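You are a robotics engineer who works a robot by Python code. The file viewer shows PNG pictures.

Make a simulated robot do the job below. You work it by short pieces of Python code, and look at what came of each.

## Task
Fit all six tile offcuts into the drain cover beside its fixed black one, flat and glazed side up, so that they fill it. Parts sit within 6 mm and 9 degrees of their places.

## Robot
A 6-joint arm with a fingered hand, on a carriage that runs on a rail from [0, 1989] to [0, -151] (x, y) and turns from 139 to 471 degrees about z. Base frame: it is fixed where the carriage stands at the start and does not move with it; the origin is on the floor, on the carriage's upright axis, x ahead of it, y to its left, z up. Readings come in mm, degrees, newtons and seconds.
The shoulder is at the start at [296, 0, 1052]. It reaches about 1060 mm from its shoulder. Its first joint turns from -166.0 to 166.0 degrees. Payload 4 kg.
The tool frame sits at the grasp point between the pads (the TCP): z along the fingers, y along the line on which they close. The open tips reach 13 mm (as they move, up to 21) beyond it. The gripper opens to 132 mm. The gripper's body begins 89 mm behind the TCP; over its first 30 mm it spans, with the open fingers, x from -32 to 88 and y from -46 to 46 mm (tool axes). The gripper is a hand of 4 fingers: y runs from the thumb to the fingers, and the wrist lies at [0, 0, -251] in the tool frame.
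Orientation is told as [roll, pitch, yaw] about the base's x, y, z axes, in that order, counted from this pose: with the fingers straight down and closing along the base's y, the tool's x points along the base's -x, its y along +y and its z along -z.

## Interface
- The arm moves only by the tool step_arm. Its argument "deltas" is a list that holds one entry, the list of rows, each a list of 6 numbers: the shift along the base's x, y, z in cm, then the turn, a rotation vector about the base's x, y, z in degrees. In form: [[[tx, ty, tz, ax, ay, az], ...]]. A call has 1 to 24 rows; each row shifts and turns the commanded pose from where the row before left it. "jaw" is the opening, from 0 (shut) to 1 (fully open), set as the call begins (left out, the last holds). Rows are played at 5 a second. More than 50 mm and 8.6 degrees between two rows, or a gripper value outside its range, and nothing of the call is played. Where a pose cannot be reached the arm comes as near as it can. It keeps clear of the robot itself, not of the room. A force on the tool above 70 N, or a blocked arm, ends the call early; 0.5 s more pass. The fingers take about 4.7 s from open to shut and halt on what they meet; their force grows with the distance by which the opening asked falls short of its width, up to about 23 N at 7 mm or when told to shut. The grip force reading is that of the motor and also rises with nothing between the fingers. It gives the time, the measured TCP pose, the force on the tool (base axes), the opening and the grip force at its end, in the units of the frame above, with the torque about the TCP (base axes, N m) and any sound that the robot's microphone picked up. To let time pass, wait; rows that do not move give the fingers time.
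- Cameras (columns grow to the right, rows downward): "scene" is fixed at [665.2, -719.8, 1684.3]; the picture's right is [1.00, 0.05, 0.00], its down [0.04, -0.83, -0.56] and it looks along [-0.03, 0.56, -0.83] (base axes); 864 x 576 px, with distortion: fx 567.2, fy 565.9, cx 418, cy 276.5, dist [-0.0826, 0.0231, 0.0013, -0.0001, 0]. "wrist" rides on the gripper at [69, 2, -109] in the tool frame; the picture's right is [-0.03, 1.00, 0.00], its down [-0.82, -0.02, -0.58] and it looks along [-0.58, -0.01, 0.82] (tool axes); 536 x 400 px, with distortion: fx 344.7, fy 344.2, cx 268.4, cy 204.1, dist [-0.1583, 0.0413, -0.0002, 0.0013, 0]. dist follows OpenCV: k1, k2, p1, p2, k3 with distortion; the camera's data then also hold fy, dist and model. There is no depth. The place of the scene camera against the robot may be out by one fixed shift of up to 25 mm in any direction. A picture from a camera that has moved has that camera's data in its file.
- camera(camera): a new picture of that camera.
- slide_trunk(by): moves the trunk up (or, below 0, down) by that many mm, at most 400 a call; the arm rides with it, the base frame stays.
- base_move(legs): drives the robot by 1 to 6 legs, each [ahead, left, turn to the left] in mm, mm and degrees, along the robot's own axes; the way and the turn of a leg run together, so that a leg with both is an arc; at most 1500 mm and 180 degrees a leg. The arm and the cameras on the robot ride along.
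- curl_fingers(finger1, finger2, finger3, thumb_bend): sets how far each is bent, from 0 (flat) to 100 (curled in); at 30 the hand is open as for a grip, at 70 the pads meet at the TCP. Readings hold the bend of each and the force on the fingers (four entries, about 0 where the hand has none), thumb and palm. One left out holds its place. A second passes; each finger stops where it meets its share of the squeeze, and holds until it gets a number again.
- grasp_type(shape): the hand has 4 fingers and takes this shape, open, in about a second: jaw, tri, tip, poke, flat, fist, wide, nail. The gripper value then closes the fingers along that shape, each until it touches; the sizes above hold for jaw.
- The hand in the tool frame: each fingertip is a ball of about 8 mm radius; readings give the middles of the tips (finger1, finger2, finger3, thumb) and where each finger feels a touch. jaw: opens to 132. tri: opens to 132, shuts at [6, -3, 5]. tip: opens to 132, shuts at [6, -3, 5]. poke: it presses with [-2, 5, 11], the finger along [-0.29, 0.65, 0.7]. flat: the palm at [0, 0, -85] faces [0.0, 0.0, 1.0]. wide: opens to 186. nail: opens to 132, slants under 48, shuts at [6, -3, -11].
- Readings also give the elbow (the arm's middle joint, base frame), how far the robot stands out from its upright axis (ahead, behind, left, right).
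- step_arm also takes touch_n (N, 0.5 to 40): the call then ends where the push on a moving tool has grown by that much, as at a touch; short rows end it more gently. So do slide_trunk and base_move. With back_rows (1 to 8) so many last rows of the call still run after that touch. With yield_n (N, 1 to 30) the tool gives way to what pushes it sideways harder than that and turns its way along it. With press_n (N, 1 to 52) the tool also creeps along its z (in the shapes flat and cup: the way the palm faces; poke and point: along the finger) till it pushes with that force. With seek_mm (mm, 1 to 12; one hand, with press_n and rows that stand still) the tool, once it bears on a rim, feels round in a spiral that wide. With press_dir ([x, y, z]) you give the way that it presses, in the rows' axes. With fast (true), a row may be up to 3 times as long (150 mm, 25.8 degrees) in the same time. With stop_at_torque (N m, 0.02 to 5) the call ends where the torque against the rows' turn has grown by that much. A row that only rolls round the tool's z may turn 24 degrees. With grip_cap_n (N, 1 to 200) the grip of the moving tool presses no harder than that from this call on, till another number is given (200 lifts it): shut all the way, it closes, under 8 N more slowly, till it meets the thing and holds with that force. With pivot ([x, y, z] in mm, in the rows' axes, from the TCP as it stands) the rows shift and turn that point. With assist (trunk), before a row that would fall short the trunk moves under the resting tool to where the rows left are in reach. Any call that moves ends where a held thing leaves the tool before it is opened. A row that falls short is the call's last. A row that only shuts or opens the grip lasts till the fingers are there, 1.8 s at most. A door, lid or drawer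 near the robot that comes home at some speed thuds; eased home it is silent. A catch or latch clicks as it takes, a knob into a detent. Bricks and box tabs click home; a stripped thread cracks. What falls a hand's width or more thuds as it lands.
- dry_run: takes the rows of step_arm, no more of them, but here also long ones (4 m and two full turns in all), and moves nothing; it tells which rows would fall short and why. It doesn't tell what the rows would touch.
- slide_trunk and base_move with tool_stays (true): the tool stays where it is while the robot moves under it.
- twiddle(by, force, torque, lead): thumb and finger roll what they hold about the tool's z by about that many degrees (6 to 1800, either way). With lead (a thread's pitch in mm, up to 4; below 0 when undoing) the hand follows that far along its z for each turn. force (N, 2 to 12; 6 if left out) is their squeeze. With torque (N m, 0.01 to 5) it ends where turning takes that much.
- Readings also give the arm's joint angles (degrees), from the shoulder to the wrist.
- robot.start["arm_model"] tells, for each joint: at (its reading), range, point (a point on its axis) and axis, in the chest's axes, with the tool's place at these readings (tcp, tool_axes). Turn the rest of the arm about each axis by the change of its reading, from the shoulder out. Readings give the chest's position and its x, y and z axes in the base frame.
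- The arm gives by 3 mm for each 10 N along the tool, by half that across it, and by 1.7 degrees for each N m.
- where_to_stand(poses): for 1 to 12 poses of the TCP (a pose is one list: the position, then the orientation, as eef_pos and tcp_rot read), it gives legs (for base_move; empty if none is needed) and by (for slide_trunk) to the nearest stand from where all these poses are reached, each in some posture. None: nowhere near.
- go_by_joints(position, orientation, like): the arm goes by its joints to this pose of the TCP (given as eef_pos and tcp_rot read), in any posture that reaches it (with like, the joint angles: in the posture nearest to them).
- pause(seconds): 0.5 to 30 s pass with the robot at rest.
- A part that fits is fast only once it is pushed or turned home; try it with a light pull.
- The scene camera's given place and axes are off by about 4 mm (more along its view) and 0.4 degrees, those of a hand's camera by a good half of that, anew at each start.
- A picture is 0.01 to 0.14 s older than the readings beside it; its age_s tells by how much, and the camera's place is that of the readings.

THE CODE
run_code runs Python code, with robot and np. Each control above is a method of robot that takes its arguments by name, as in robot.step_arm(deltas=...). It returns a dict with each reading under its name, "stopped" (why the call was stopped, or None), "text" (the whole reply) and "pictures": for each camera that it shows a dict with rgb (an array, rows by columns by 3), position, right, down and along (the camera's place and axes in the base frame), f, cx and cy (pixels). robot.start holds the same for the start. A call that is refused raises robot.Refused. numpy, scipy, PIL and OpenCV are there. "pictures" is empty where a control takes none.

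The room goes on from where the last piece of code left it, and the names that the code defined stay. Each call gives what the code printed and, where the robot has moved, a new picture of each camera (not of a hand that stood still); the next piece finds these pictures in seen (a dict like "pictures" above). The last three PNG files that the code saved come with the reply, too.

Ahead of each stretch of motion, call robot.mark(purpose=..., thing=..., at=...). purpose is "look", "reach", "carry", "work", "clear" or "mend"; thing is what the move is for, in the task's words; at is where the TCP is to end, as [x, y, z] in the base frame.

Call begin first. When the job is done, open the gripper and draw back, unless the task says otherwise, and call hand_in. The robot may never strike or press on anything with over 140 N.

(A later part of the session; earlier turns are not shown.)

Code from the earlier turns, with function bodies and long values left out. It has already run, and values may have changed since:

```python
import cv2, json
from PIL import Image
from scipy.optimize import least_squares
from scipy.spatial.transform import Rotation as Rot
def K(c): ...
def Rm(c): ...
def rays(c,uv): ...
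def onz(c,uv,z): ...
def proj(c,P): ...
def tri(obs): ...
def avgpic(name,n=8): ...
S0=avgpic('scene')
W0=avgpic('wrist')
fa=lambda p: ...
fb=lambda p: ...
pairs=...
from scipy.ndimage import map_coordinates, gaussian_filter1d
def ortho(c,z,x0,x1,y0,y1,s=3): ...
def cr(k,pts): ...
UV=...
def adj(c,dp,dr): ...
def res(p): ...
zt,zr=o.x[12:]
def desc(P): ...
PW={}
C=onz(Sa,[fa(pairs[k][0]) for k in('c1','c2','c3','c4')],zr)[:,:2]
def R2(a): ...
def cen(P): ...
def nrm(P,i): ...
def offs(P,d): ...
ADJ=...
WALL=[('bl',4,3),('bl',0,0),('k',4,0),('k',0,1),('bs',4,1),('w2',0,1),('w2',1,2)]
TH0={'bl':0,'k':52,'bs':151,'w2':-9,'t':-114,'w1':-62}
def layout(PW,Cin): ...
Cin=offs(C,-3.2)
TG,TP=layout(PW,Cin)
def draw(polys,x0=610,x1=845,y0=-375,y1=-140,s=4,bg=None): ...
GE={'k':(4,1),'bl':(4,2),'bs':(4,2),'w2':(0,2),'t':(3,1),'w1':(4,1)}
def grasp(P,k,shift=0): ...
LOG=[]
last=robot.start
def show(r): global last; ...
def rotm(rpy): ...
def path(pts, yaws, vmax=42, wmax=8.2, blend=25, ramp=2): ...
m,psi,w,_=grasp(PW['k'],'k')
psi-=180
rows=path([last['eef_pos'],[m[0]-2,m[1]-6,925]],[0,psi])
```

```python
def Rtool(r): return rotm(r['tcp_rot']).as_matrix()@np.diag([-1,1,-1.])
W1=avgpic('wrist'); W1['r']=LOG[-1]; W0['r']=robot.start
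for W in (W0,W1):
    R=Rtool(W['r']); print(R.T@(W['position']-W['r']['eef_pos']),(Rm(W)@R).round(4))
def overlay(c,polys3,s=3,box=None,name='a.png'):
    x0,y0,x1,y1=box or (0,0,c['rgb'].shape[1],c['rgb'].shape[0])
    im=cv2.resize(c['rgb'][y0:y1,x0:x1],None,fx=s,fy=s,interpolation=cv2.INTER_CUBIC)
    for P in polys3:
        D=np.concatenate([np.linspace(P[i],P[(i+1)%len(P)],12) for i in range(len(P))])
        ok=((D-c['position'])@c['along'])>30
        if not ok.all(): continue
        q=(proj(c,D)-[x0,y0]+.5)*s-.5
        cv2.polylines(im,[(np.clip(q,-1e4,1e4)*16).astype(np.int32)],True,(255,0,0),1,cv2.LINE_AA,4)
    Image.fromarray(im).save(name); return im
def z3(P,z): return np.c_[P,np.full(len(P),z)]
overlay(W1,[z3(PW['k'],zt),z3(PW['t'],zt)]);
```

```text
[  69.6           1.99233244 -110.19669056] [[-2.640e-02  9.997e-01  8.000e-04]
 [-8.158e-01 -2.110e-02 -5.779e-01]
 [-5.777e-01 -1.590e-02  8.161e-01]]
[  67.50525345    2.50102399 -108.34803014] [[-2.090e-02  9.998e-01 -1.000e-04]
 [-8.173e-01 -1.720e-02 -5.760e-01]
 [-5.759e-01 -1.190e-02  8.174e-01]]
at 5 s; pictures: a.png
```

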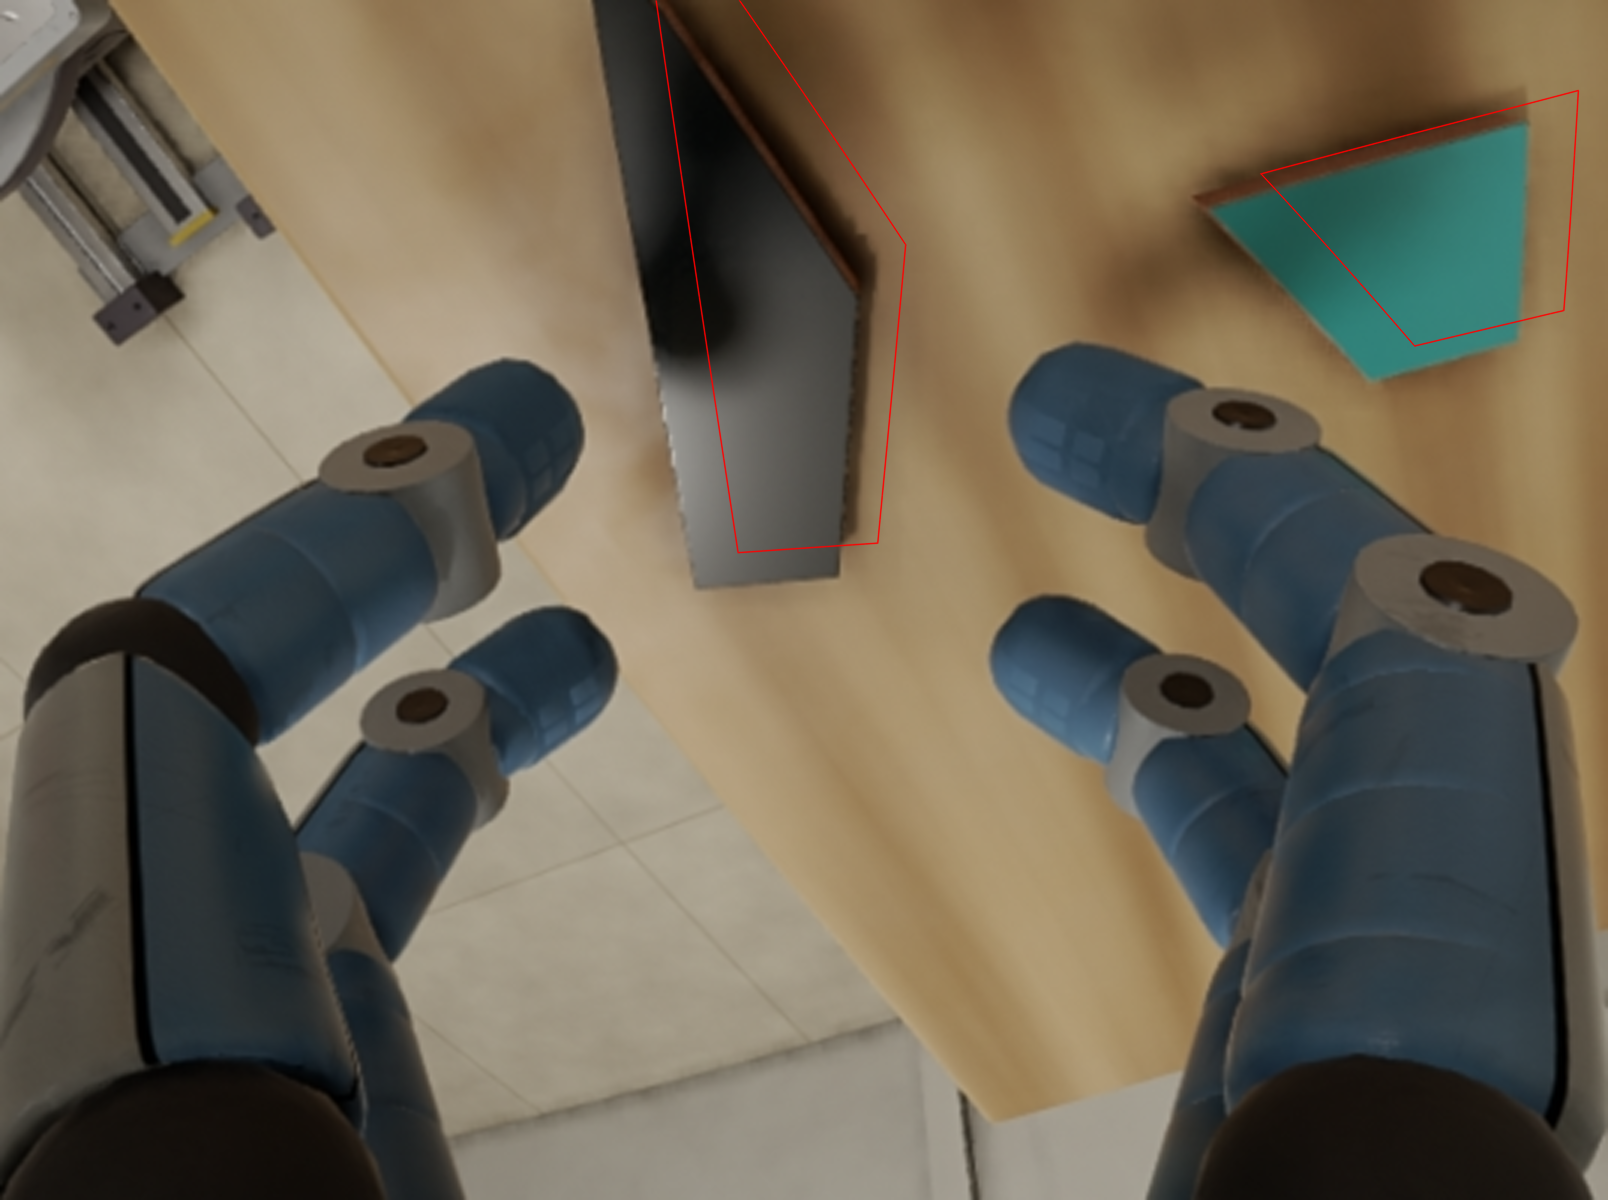

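```python
def undist(c,uv):
    return cv2.undistortPointsIter(np.array(uv,float).reshape(-1,1,2),K(c),np.array(c['dist'],float),None,None,(3,100,1e-9)).reshape(-1,2)
def redist(c,n):
    x,y=n[:,0],n[:,1]; k1,k2,p1,p2,k3=c['dist']; r2=x*x+y*y; f=1+k1*r2+k2*r2**2
    return np.c_[(x*f+2*p1*x*y+p2*(r2+2*x*x))*c['f']+c['cx'],(y*f+p1*(r2+2*y*y)+2*p2*x*y)*c['fy']+c['cy']]
def edgepts(c,a,b,inside,rng=2.0,t0=.1,t1=.9,thr=5,nb=None):
    # a,b: pixel ends; inside: a pixel inside the face
    na,nb_=undist(c,[a,b]) if nb is None else nb
    L=np.linalg.norm(na-nb_)*c['f']; N=int(np.clip(L*(t1-t0),4,60))
    t=np.linspace(t0,t1,N)[:,None]; P=redist(c,na+(nb_-na)*t); T=redist(c,na+(nb_-na)*(t+.01))-P; T/=np.linalg.norm(T,axis=1)[:,None]
    Nn=np.c_[T[:,1],-T[:,0]]
    if np.mean(np.sum(Nn*(P-inside),1))<0: Nn=-Nn
    ss=np.arange(-rng-1,rng+1.01,.1); H,Wd=c['rgb'].shape[:2]; out=[]; im=c['rgbf']
    for p,n,tt in zip(P,Nn,T):
        if not(4<p[0]<Wd-5 and 4<p[1]<H-5): continue
        if 'mask' in c and c['mask'][int(round(p[1])),int(round(p[0]))]: continue
        pr=0
        for dt in(-1,0,1):
            q=p+dt*tt+ss[:,None]*n
            pr=pr+np.array([map_coordinates(im[:,:,ch],[q[:,1],q[:,0]],order=1,mode='nearest') for ch in range(3)])/3
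        g=np.linalg.norm(gaussian_filter1d(pr,5,axis=1,order=1,mode='nearest'),axis=0)*10
        pk=[i for i in range(10,len(ss)-10) if g[i]>=g[i-1] and g[i]>g[i+1] and g[i]>max(thr,.4*g[10:-10].max())]
        if pk: out.append(p+ss[pk[0]]*n)
    if len(out)<3: return None
    U=undist(c,out); keep=np.ones(len(U),bool)
    for _ in range(4):
        mu=U[keep].mean(0); v=np.linalg.svd(U[keep]-mu)[2]; d=abs((U-mu)@v[1])*c['f']; keep=d<max(.35,2.2*np.median(d))
    s=(U[keep]-mu)@v[0]
    return np.array([mu+v[0]*s.min()*.8,mu+v[0]*s.max()*.8]),int(keep.sum()),float(d[keep].std())
VIEWS={'S0':S0,'W0':W0,'W1':W1}; OBS={}
def addpoly(vn,k,uv,edges=None,state=0,rng=2.0):
    uv=np.array(uv,float); c=VIEWS[vn]
    for i in (range(len(uv)) if edges is None else edges):
        e=edgepts(c,uv[i],uv[(i+1)%len(uv)],np.nanmean(uv,0),rng,.15,.85)
        if e: OBS[(vn,k,state,i)]=e
def addedge(vn,k,i,a,b,inside,state=0,rng=2.0):
    e=edgepts(VIEWS[vn],np.array(a),np.array(b),np.array(inside),rng,.06,.94)
    if e: OBS[(vn,k,state,i)]=e
    else: print('none',vn,k,i)
f3=lambda p:(np.array(p,float)+.5)/3-.5
for k in UV: addpoly('S0',k,UV[k],[0,1,2] if k=='f' else None,rng=1.2)
addpoly('W0','t',[fb(p) for p in[(268,384),(159,417),(159,465),(263,474)]],rng=1.5)
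addpoly('W0','k',[fb(p) for p in[(145,149),(125,209),(282,270),(450,255),(486,241)]],rng=1.5)
addpoly('W0','bs',[fb(p) for p in[(724,711),(680,720),(668,760),(714,771),(789,727)]],rng=1.5)
addpoly('W1','t',f3([(1210,209),(1372,382),(1517,341),(1528,122)]))
ins=f3((760,400))
addedge('W1','k',4,f3((593,2)),f3((694,589)),ins);addedge('W1','k',0,f3((694,589)),f3((839,576)),ins)
addedge('W1','k',1,f3((839,576)),f3((857,295)),ins);addedge('W1','k',2,f3((857,295)),f3((657,2)),ins)
KS=['k','bl','bs','w2','t','w1','f']
PAR={'S':np.r_[3,-2,-14,0,0,0.],'M':np.zeros(6),'z':np.array([zt,zr,zr]),'cov':np.r_[cen(C),30.1,76.5,3.0]}
for k in KS: PAR['P'+k]=PW[k].ravel().copy()
PW0={k:v.copy() for k,v in PW.items()}; CEN0={k:cen(PW0[k]) for k in PW0}
STATE={}  # (k,state)->'hand'|'tray'
def camof(vn,p=None):
    p=p or PAR; c=VIEWS[vn]
    if vn[0]=='S': return adj(c,p['S'][:3],p['S'][3:])
    R=Rm(c).T; v=p.get('V'+vn,np.zeros(6))
    return adj(c,R@p['M'][:3]+v[:3],R@p['M'][3:]+v[3:])
def poly3(k,state=0,p=None):
    p=p or PAR
    if k in('co','ci','cb','cf'):
        x,y,a,h,w=p['cov']
        if state: x,y,a=p['Tcov%d'%state]
        h=h-(w if k in('ci','cf') else 0)
        return z3(np.array([[-1,1],[-1,-1],[1,-1],[1,1.]])*h@R2(a).T+[x,y],p['z'][1])
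    P=p['P'+k].reshape(-1,2)
    if state==0: return z3(P,p['z'][2] if k=='f' else p['z'][0])
    T=p['T%s%d'%(k,state)]; Q=(P-CEN0[k])@R2(T[2]).T
    if len(T)==3: return z3(Q+T[:2],p['z'][2])
    return z3(Q,0)@Rot.from_rotvec(np.radians([T[4],T[5],0])).as_matrix().T+[T[0],T[1],T[3]]
EXTRA=[]
def bundle(free=None,verbose=True):
    for vn in VIEWS:
        if vn[0]=='W' and 'V'+vn not in PAR: PAR['V'+vn]=np.zeros(6)
    keys=list(PAR) if free is None else free; sz=np.cumsum([0]+[len(PAR[k]) for k in keys])
    def un(x): return {**PAR,**{k:x[sz[i]:sz[i+1]] for i,k in enumerate(keys)}}
    def r(x):
        p=un(x); cs={}; ps={}; o=[]
        for (vn,k,st,i),(U,n,sd) in OBS.items():
            if vn not in cs: c=camof(vn,p); cs[vn]=(c['position'],Rm(c),c['f'])
            if (k,st) not in ps: ps[k,st]=poly3(k,st,p)
            pos,R,f=cs[vn]; P=ps[k,st]; a=R@(P[i]-pos); b=R@(P[(i+1)%len(P)]-pos)
            l=np.array([a[1]*b[2]-a[2]*b[1],a[2]*b[0]-a[0]*b[2],a[0]*b[1]-a[1]*b[0]]); l/=np.hypot(l[0],l[1])
            o.append((U@l[:2]+l[2])*f/((.25 if vn[0]=='S' else .35)*np.sqrt(1+6/n)))
        o+=[p['S']/[13,13,13,.3,.3,.3],p['M']/[1.7,1.7,2.5,.2,.2,.2]]
        for vn in VIEWS:
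            if vn[0]=='W': o.append(p['V'+vn]/[.5,.5,.5,.12,.12,.12])
        for k in KS:
            d=p['P'+k].reshape(-1,2)-PW0[k]; o.append((d-d.mean(0)).ravel()/5); o.append(d.mean(0)/50)
        o.append([(p['z'][1]-p['z'][0]-11)/3,(p['z'][2]-p['z'][1])/2,(p['cov'][4]-3)/1,(p['cov'][3]-76.5)/5,(p['cov'][2]-30)/5,(p['cov'][0]-726)/50,(p['cov'][1]+260)/50])
        for e in EXTRA: o.append(np.atleast_1d(e(p)))
        return np.concatenate(o)
    s=least_squares(r,np.concatenate([PAR[k] for k in keys]),loss='soft_l1',f_scale=2,max_nfev=40,x_scale='jac')
    PAR.update(un(s.x)); sd=np.sqrt(np.diag(np.linalg.pinv(s.jac.T@s.jac))); SD={k:sd[sz[i]:sz[i+1]] for i,k in enumerate(keys)}
    if verbose:
        for k in keys:
            if k[0]!='P': print(k,PAR[k].round(2),'+-',SD[k].round(2))
    for j,key in enumerate(OBS):
        if abs(s.fun[2*j:2*j+2]).max()>2.5: print('resid',key,s.fun[2*j:2*j+2].round(1),OBS[key][1])
    print('rms',s.fun[:2*len(OBS)].std())
    return SD
np.set_printoptions(suppress=True,linewidth=160)
def addraw(vn,k,i,a,b,state=0,n=3): OBS[(vn,k,state,i)]=(undist(VIEWS[vn],[a,b]),n,0)
cs_=[fa(pairs[k][0]) for k in('c1','c2','c3','c4')]; cw_=[fb(pairs[k][1]) for k in('c1','c2','c3','c4')]
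for i in range(4):
    addraw('S0','co',i,cs_[i],cs_[(i+1)%4],n=2); addraw('W0','co',i,cw_[i],cw_[(i+1)%4],n=2)
bundle()
for k in KS: print(k,poly3(k)[:,:2].round(1).tolist(),'\n  ',desc(poly3(k)[:,:2]))
overlay(camof('W1'),[poly3('k'),poly3('t'),poly3('t')-[0,0,8],poly3('k')-[0,0,8]]);
```

```text
S [ -6.6    3.89 -22.7   -0.23   0.04  -0.17] +- [3.79 3.33 6.23 0.26 0.23 0.19]
M [ 0.37 -1.17 -2.81 -0.02  0.12  0.03] +- [1.1  1.58 2.39 0.12 0.15 0.16]
z [859.55 869.72 869.71] +- [2.67 2.75 3.4 ]
cov [ 716.82 -260.96   30.14   75.14    3.  ] +- [1.88 1.95 0.27 0.56 1.  ]
VW0 [-0.07 -0.03  0.03  0.02 -0.04  0.06] +- [0.5  0.5  0.49 0.11 0.11 0.1 ]
VW1 [ 0.09  0.03 -0.01  0.02 -0.03 -0.04] +- [0.5  0.5  0.49 0.12 0.12 0.1 ]
rms 0.4852487178644784
k [[579.9, -503.8], [606.7, -514.7], [635.0, -465.3], [629.3, -409.2], [623.9, -394.9]] 
   L [ 29.   56.9  56.3  15.4 117.5] dir [ -22.1   60.2   95.8  110.4 -112. ] ang [ 90.1  97.7 144.3 165.4  42.4] A 3079
bl [[783.4, -54.3], [793.7, -73.1], [809.6, -77.6], [885.9, -50.9], [883.7, 2.2]] 
   L [ 21.4  16.5  80.9  53.2 115.1] dir [ -61.2  -16.    19.3   92.4 -150.6] ang [ 90.7 134.8 144.7 106.9  63. ] A 4092
bs [[954.6, -282.3], [962.6, -305.0], [1005.0, -308.7], [1020.4, -283.2], [975.8, -247.3]] 
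   L [24.1 42.6 29.8 57.2 40.9] dir [ -70.6   -5.    58.8  141.2 -121.3] ang [129.3 114.4 116.2  97.6  82.5] A 2471
w2 [[854.6, 28.2], [907.7, 71.2], [879.5, 106.0], [854.5, 51.2]] 
   L [68.3 44.7 60.2 23. ] dir [  39.   129.  -114.5  -89.7] ang [ 51.2  90.1  63.5 155.2] A 1819
t [[694.7, -476.9], [715.2, -521.4], [743.7, -526.0], [751.0, -486.1]] 
   L [49.  28.9 40.6 57.1] dir [-65.3  -9.1  79.5 170.7] ang [ 56.  123.8  91.4  88.8] A 1746
w1 [[672.9, -5.7], [721.0, 22.7], [719.9, 54.2], [705.6, 80.7], [684.7, 73.7]] 
   L [55.8 31.5 30.1 22.  80.3] dir [  30.6   92.   118.2 -161.4  -98.5] ang [ 50.9 118.6 153.8  99.6 117.1] A 2610
f [[722.9, -173.8], [726.2, -229.0], [741.0, -243.2], [791.8, -244.9], [743.3, -160.3]] 
   L [55.3 20.5 50.8 97.4 24.5] dir [ -86.6  -43.9   -1.8  119.8 -146.6] ang [120.  137.3 137.9  58.3  86.4] A 3324
at 5 s; pictures: a.png
```

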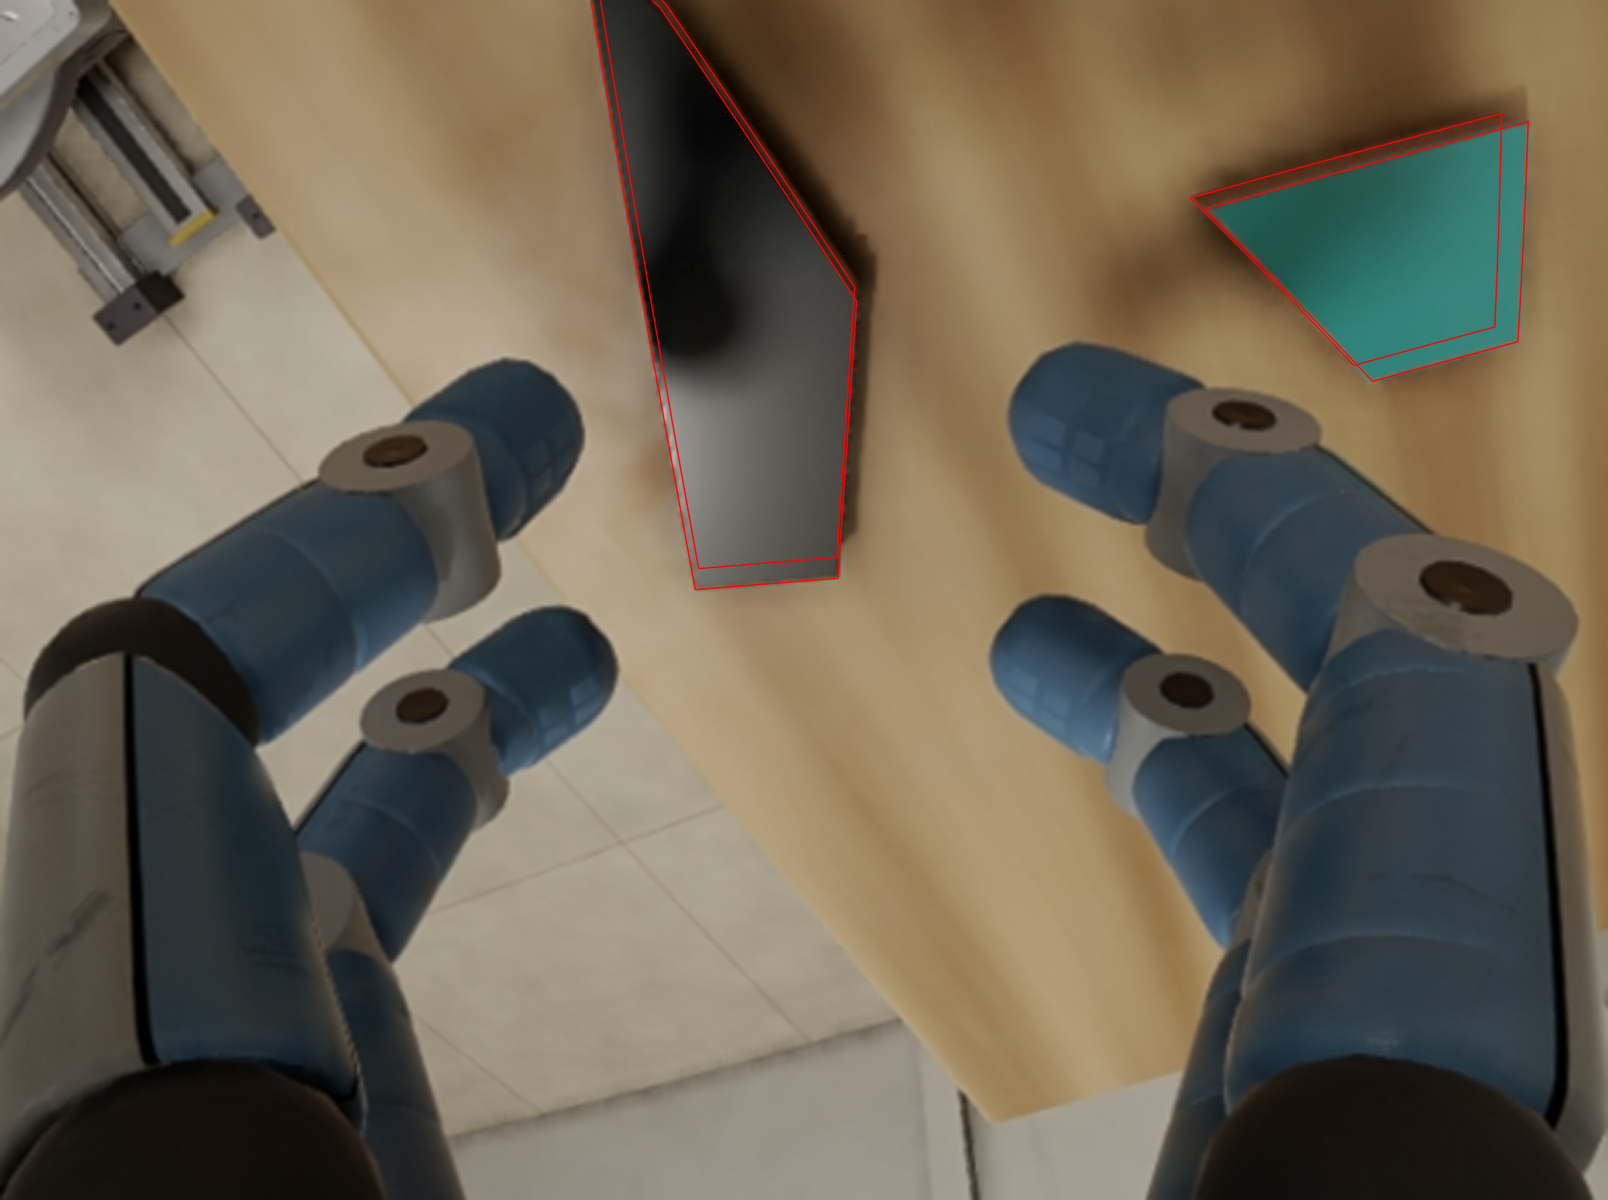

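```python
def tipcirc(c,r,tips):
    R=Rtool(r); out=[]
    for t in tips:
        P=np.array(r['eef_pos'])+R@np.array(t); d=P-c['position']; d/=np.linalg.norm(d); a=np.cross(d,[0,0,1]); a/=np.linalg.norm(a); b=np.cross(d,a)
        th=np.linspace(0,2*np.pi,24,endpoint=False)[:,None]; out.append(P+8*(a*np.cos(th)+b*np.sin(th)))
    return out
tp=lambda y:[[18,y,5],[-18,y,5],[-18,-y,5],[18,-y,5]]
overlay(camof('W1'),tipcirc(camof('W1'),W1['r'],tp(34)),name='a.png',box=(100,80,450,290),s=4)
overlay(camof('W0'),tipcirc(camof('W0'),W0['r'],tp(74)),name='b.png',box=(0,80,536,290));
```

```text
at 5 s; pictures: a.png, b.png
```

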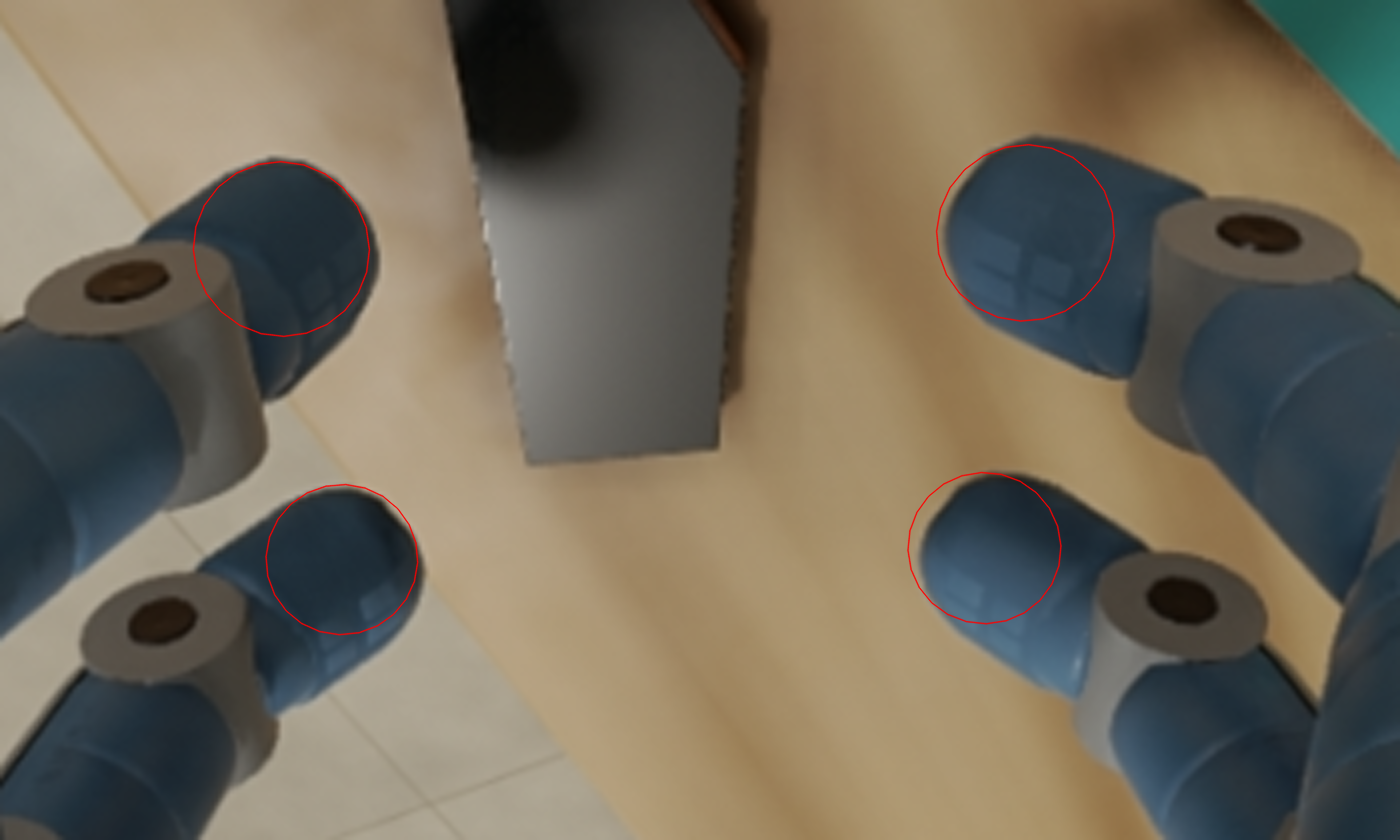

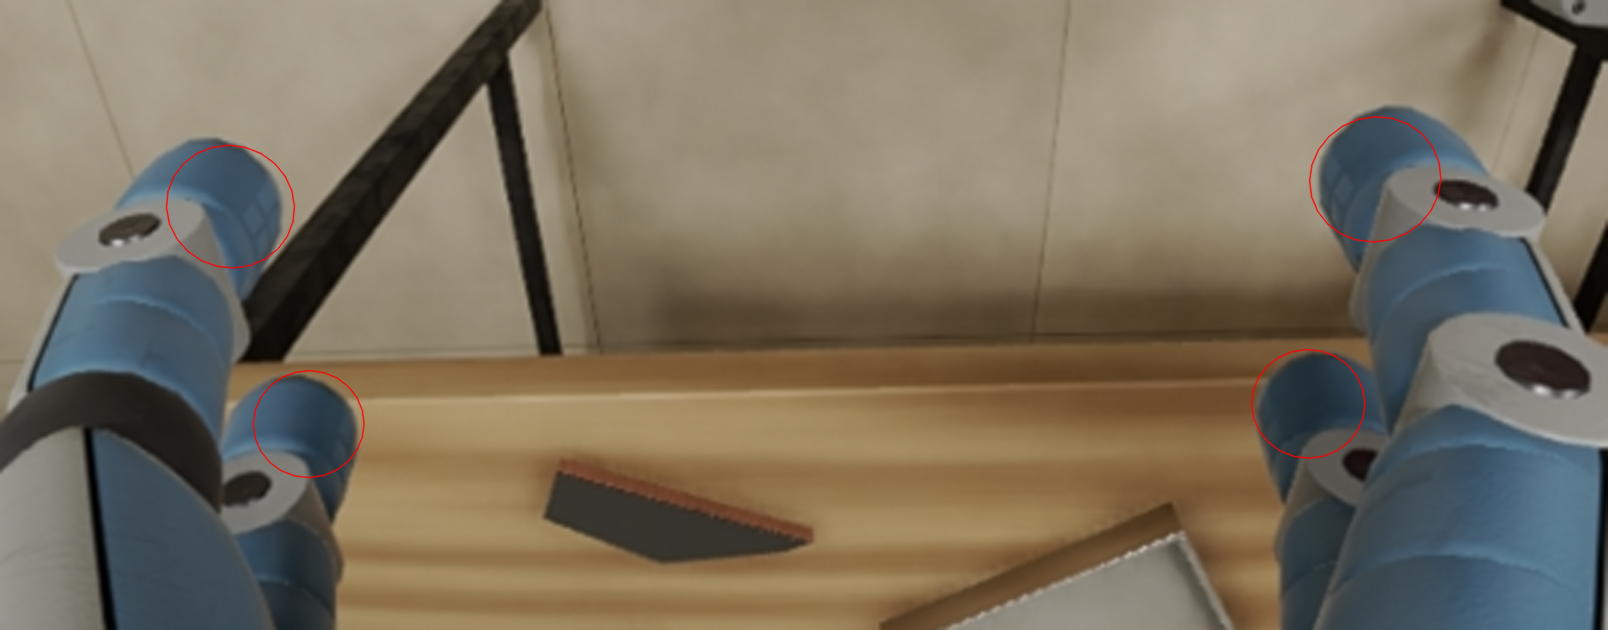

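```python
def xdir(psi): return -np.array([np.cos(np.radians(psi)),np.sin(np.radians(psi))])
def ydir(psi): return np.array([-np.sin(np.radians(psi)),np.cos(np.radians(psi))])
m,psi,w,mg=grasp(poly3('k')[:,:2],'k',-4); psi-=180; print(m,psi,w,mg)
g=m-18*xdir(psi); print(g)
robot.mark(purpose='reach',thing='black tile offcut',at=[float(g[0]),float(g[1]),864.])
cur=np.array([619.6,-472.6,924.2])
rows=path([cur,[g[0],g[1],890],[g[0],g[1],870]],[-116.15,psi,psi],vmax=25,ramp=1)
show(robot.step_arm(deltas=[rows]))
show(robot.step_arm(deltas=[[[0,0,-.12,0,0,0]]*10],touch_n=2))
```

```text
[ 616.08383762 -462.23260448] -115.91325766278189 36.08256481983833 [63.6 53.8 51.9  5. ]
[ 608.21765897 -478.42282478]
{'stopped': None, 'clock': 5.9, 'eef_pos': [607.8, -479.0, 873.4], 'tcp_rot': [0.1, 0.3, -116.0], 'wrist_force': [-0.5, -0.7, -0.7], 'width': 51.4, 'finger_force': 0.2, 'finger forces': [0.0, 0.0, 0.0, 0.0, 0.1, 0.0], 'fingertips': [[18.6, 34.5, 6.4], [-18.1, 33.6, 5.1], [-18.3, -33.8, 4.9], [18.6, -34.3, 4.9]], 'joint angles': [57.1, 36.5, 0.0, 99.9, 0.4, 43.7, -31.3]}
{'stopped': "stopped in row 9: the force on the tool changed by as much as was asked; the commanded pose now lies on the row's line, as far along as the tool got", 'clock': 8.2, 'eef_pos': [608.5, -478.4, 865.1], 'tcp_rot': [0.1, 0.3, -116.0], 'wrist_force': [0.3, 0.6, 0.4], 'width': 51.6, 'finger_force': 0.1, 'finger forces': [0.3, 0.1, 0.2, 0.1, 0.0, 0.1], 'fingertips': [[18.0, 33.6, 5.2], [-18.1, 33.6, 5.1], [-18.3, -33.8, 4.9], [18.6, -34.3, 4.9]], 'joint angles': [56.9, 37.2, 0.0, 100.1, 0.4, 42.8, -31.2]}
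at 8 s; pictures: scene, wrist
```

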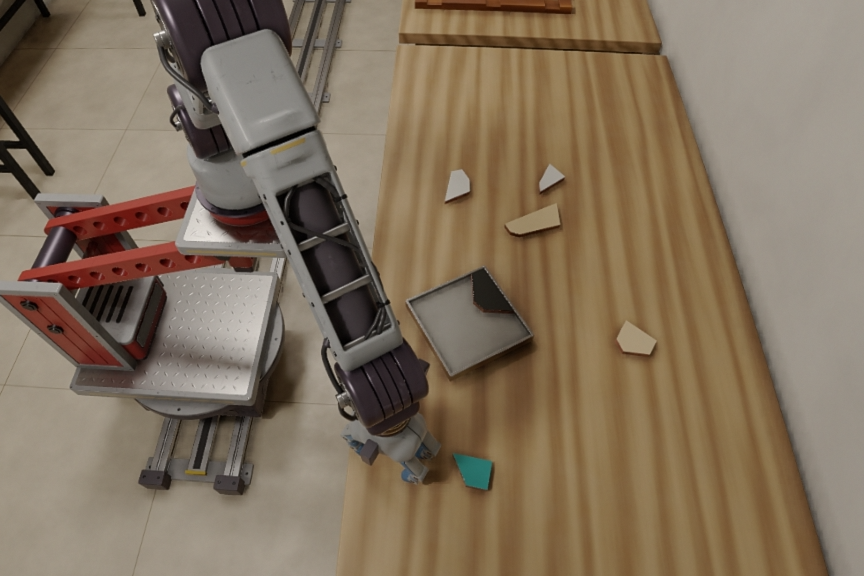

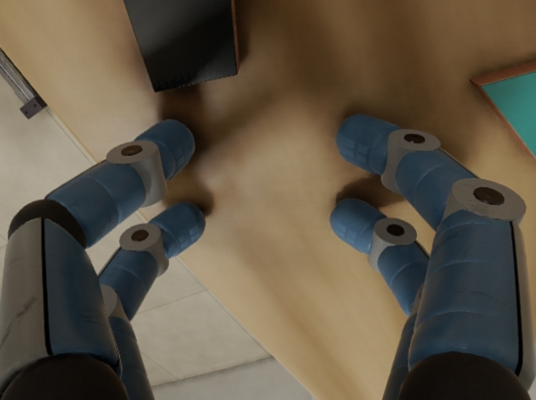

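```python
print(LOG[-2]['text']);print(LOG[-1]['text'])
W2=avgpic('wrist'); W2['r']=LOG[-1]; VIEWS['W2']=W2
S2=avgpic('scene'); VIEWS['S2']=S2
overlay(camof('W2'),[poly3('k'),poly3('t')]);
overlay(camof('S2'),[poly3('k'),poly3('t'),poly3('co')],s=6,box=(320,330,520,510),name='b.png');
Image.fromarray(last['pictures']['wrist']['rgb']).save('c.png')
```

```text
clock: 5.9
eef_pos: [607.8, -479.0, 873.4]
tcp_rot: [0.1, 0.3, -116.0]
wrist_force: [-0.5, -0.7, -0.7]
moment: [0.0, 0.01, 0.03]
width: 51.4
finger_force: 0.2
shape: tip
bend: [54.0, 54.0, 54.0, 55.0]
finger forces: [0.0, 0.0, 0.0, 0.0, 0.1, 0.0]
fingertips: [[18.6, 34.5, 6.4], [-18.1, 33.6, 5.1], [-18.3, -33.8, 4.9], [18.6, -34.3, 4.9]]
joint angles: [57.1, 36.5, 0.0, 99.9, 0.4, 43.7, -31.3]
elbow: [451.0, -239.0, 1370.4]
joints allow a turn about the tool's z of: [200.0, -140.0]
trunk travel left (down, up): [-367.0, 261.0]
robot x, y, heading: [0.3, -3.1, 0.1]
stands out: [680.0, 300.0, 2219.0, 544.0]
chest position: [295.3, 1.1, 1051.6]
chest axes: [[1.0, 0.0, 0.0001], [0.0, 1.0, -0.0001], [-0.0001, 0.0001, 1.0]]
clock: 8.2
eef_pos: [608.5, -478.4, 865.1]
tcp_rot: [0.1, 0.3, -116.0]
wrist_force: [0.3, 0.6, 0.4]
moment: [0.01, -0.01, 0.01]
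width: 51.6
finger_force: 0.1
shape: tip
bend: [54.0, 54.0, 54.0, 55.0]
finger forces: [0.3, 0.1, 0.2, 0.1, 0.0, 0.1]
fingertips: [[18.0, 33.6, 5.2], [-18.1, 33.6, 5.1], [-18.3, -33.8, 4.9], [18.6, -34.3, 4.9]]
joint angles: [56.9, 37.2, 0.0, 100.1, 0.4, 42.8, -31.2]
elbow: [451.9, -242.1, 1364.0]
joints allow a turn about the tool's z of: [200.0, -140.0]
trunk travel left (down, up): [-367.0, 261.0]
robot x, y, heading: [0.3, -3.1, 0.1]
stands out: [682.0, 300.0, 2219.0, 543.0]
chest position: [295.3, 1.0, 1051.6]
chest axes: [[1.0, 0.0, 0.0], [0.0, 1.0, 0.0], [0.0, 0.0, 1.0]]
stopped in row 9: the force on the tool changed by as much as was asked; the commanded pose now lies on the row's line, as far along as the tool got
Traceback (most recent call last):
  File "code12", line 7, in <module>
    Image.fromarray(last['pictures']['wrist']['rgb']).save('c.png')
                    ~~~~~~~~~~~~~~~~^^^^^^^^^
KeyError: 'wrist'
at 8 s; pictures: a.png, b.png
```

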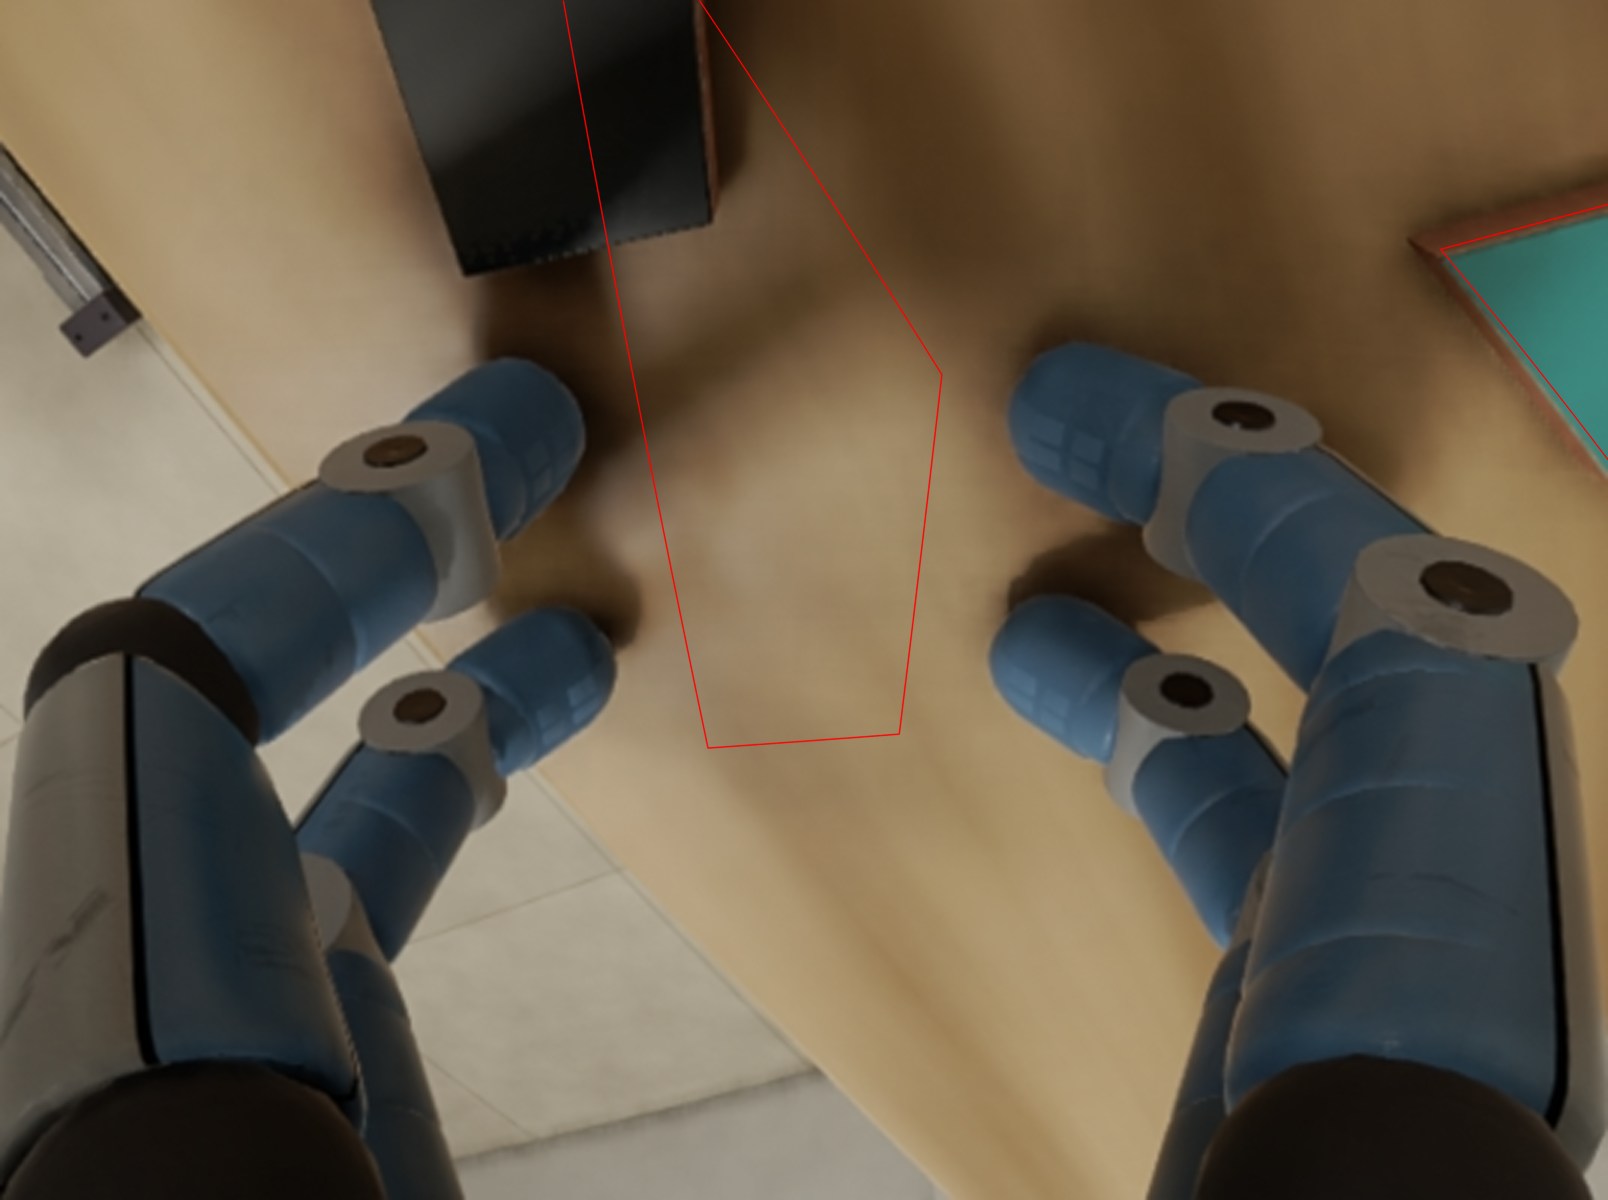

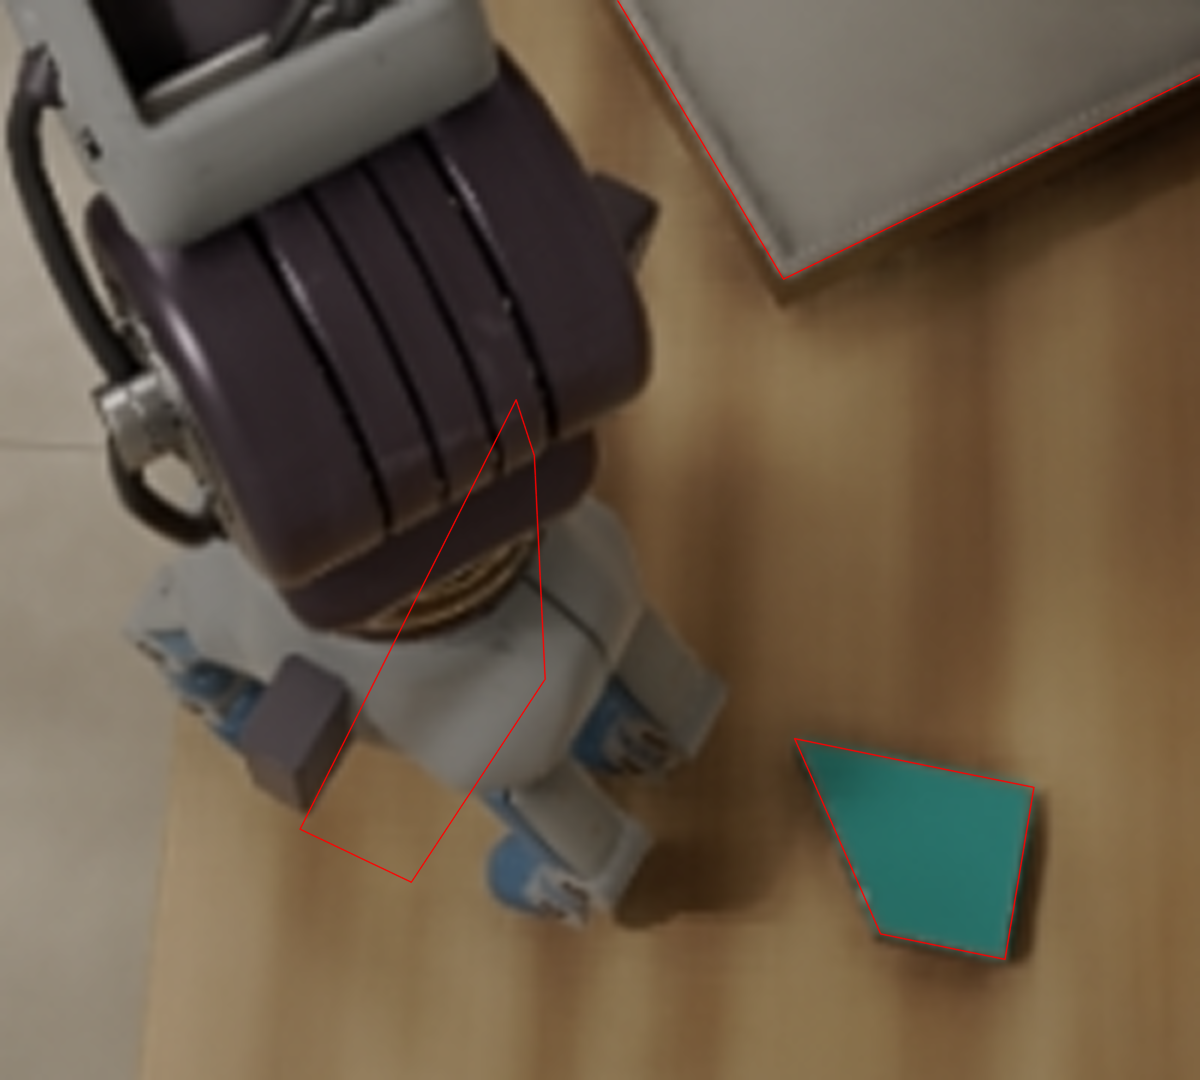

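```python
ins=f3((560,100))
addedge('W2','k',4,f3((372,2)),f3((466,277)),ins,1);addedge('W2','k',0,f3((466,277)),f3((711,222)),ins,1);addedge('W2','k',1,f3((711,222)),f3((695,2)),ins,1)
ins=f3((1580,300))
addedge('W2','t',3,f3((1445,254)),f3((1606,212)),ins);addedge('W2','t',0,f3((1445,254)),f3((1606,455)),ins)
Q=onz(camof('W2'),f3([(372,2),(466,277),(711,222),(695,2)]),PAR['z'][0]);print(Q)
PAR['Tk1']=np.r_[CEN0['k']+[10,70],5,859.5,0,0]
EXTRA.append(lambda p:[(p['Tk1'][3]-p['z'][0])/.05,p['Tk1'][4]/.02,p['Tk1'][5]/.02])
bundle()
print(poly3('k',1).round(1)); print(poly3('co').round(1))
overlay(camof('W2'),[poly3('k',1),poly3('t'),poly3('k',1)-[0,0,8],poly3('t')-[0,0,8]]);
overlay(camof('S2'),[poly3('k',1),poly3('co')]+[poly3(k) for k in KS[1:]],s=3,box=(320,140,700,510),name='b.png');
print(grasp(poly3('k',1)[:,:2],'k',-4))
print(robot.camera(camera='wrist')['text'])
```

```text
[[ 600.58772974 -399.68266184  859.54827865]
 [ 591.8799907  -428.68063353  859.54827865]
 [ 619.77487341 -436.95458511  859.54827865]
 [ 629.59542026 -416.51605181  859.54827865]]
S [ -7.79   4.03 -24.36  -0.21   0.03  -0.2 ] +- [3.72 3.28 5.94 0.25 0.23 0.19]
M [-0.09 -1.02 -2.58 -0.05  0.13  0.03] +- [1.02 1.52 2.28 0.12 0.15 0.16]
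z [860.49 870.62 870.61] +- [2.55 2.64 3.31]
cov [ 715.94 -261.92   30.11   74.92    3.  ] +- [1.79 1.77 0.27 0.53 1.  ]
VW0 [-0.05 -0.05  0.02  0.01 -0.02  0.04] +- [0.5  0.5  0.49 0.11 0.1  0.1 ]
VW1 [-0.07 -0.21  0.28 -0.05 -0.02 -0.08] +- [0.44 0.44 0.47 0.11 0.11 0.1 ]
Tk1 [ 629.05 -385.97    5.33  860.5     0.      0.  ] +- [0.62 0.7  0.43 2.55 0.02 0.02]
VW2 [ 0.15  0.26 -0.27  0.03 -0.01  0.05] +- [0.43 0.45 0.49 0.12 0.11 0.12]
rms 0.5041420957207547
[[ 591.8 -428.2  860.5]
 [ 619.7 -436.9  860.5]
 [ 643.1 -385.2  860.5]
 [ 632.3 -330.1  860.5]
 [ 625.6 -316.4  860.5]]
[[ 613.5 -234.7  870.6]
 [ 688.7 -364.3  870.6]
 [ 818.3 -289.1  870.6]
 [ 743.2 -159.5  870.6]]
(array([ 623.95914041, -383.91461675]), np.float64(69.38753892606658), np.float64(36.0537289196303), array([63.4, 53.4, 51.7,  5.1]))
taken
at 8 s; pictures: a.png, b.png
```

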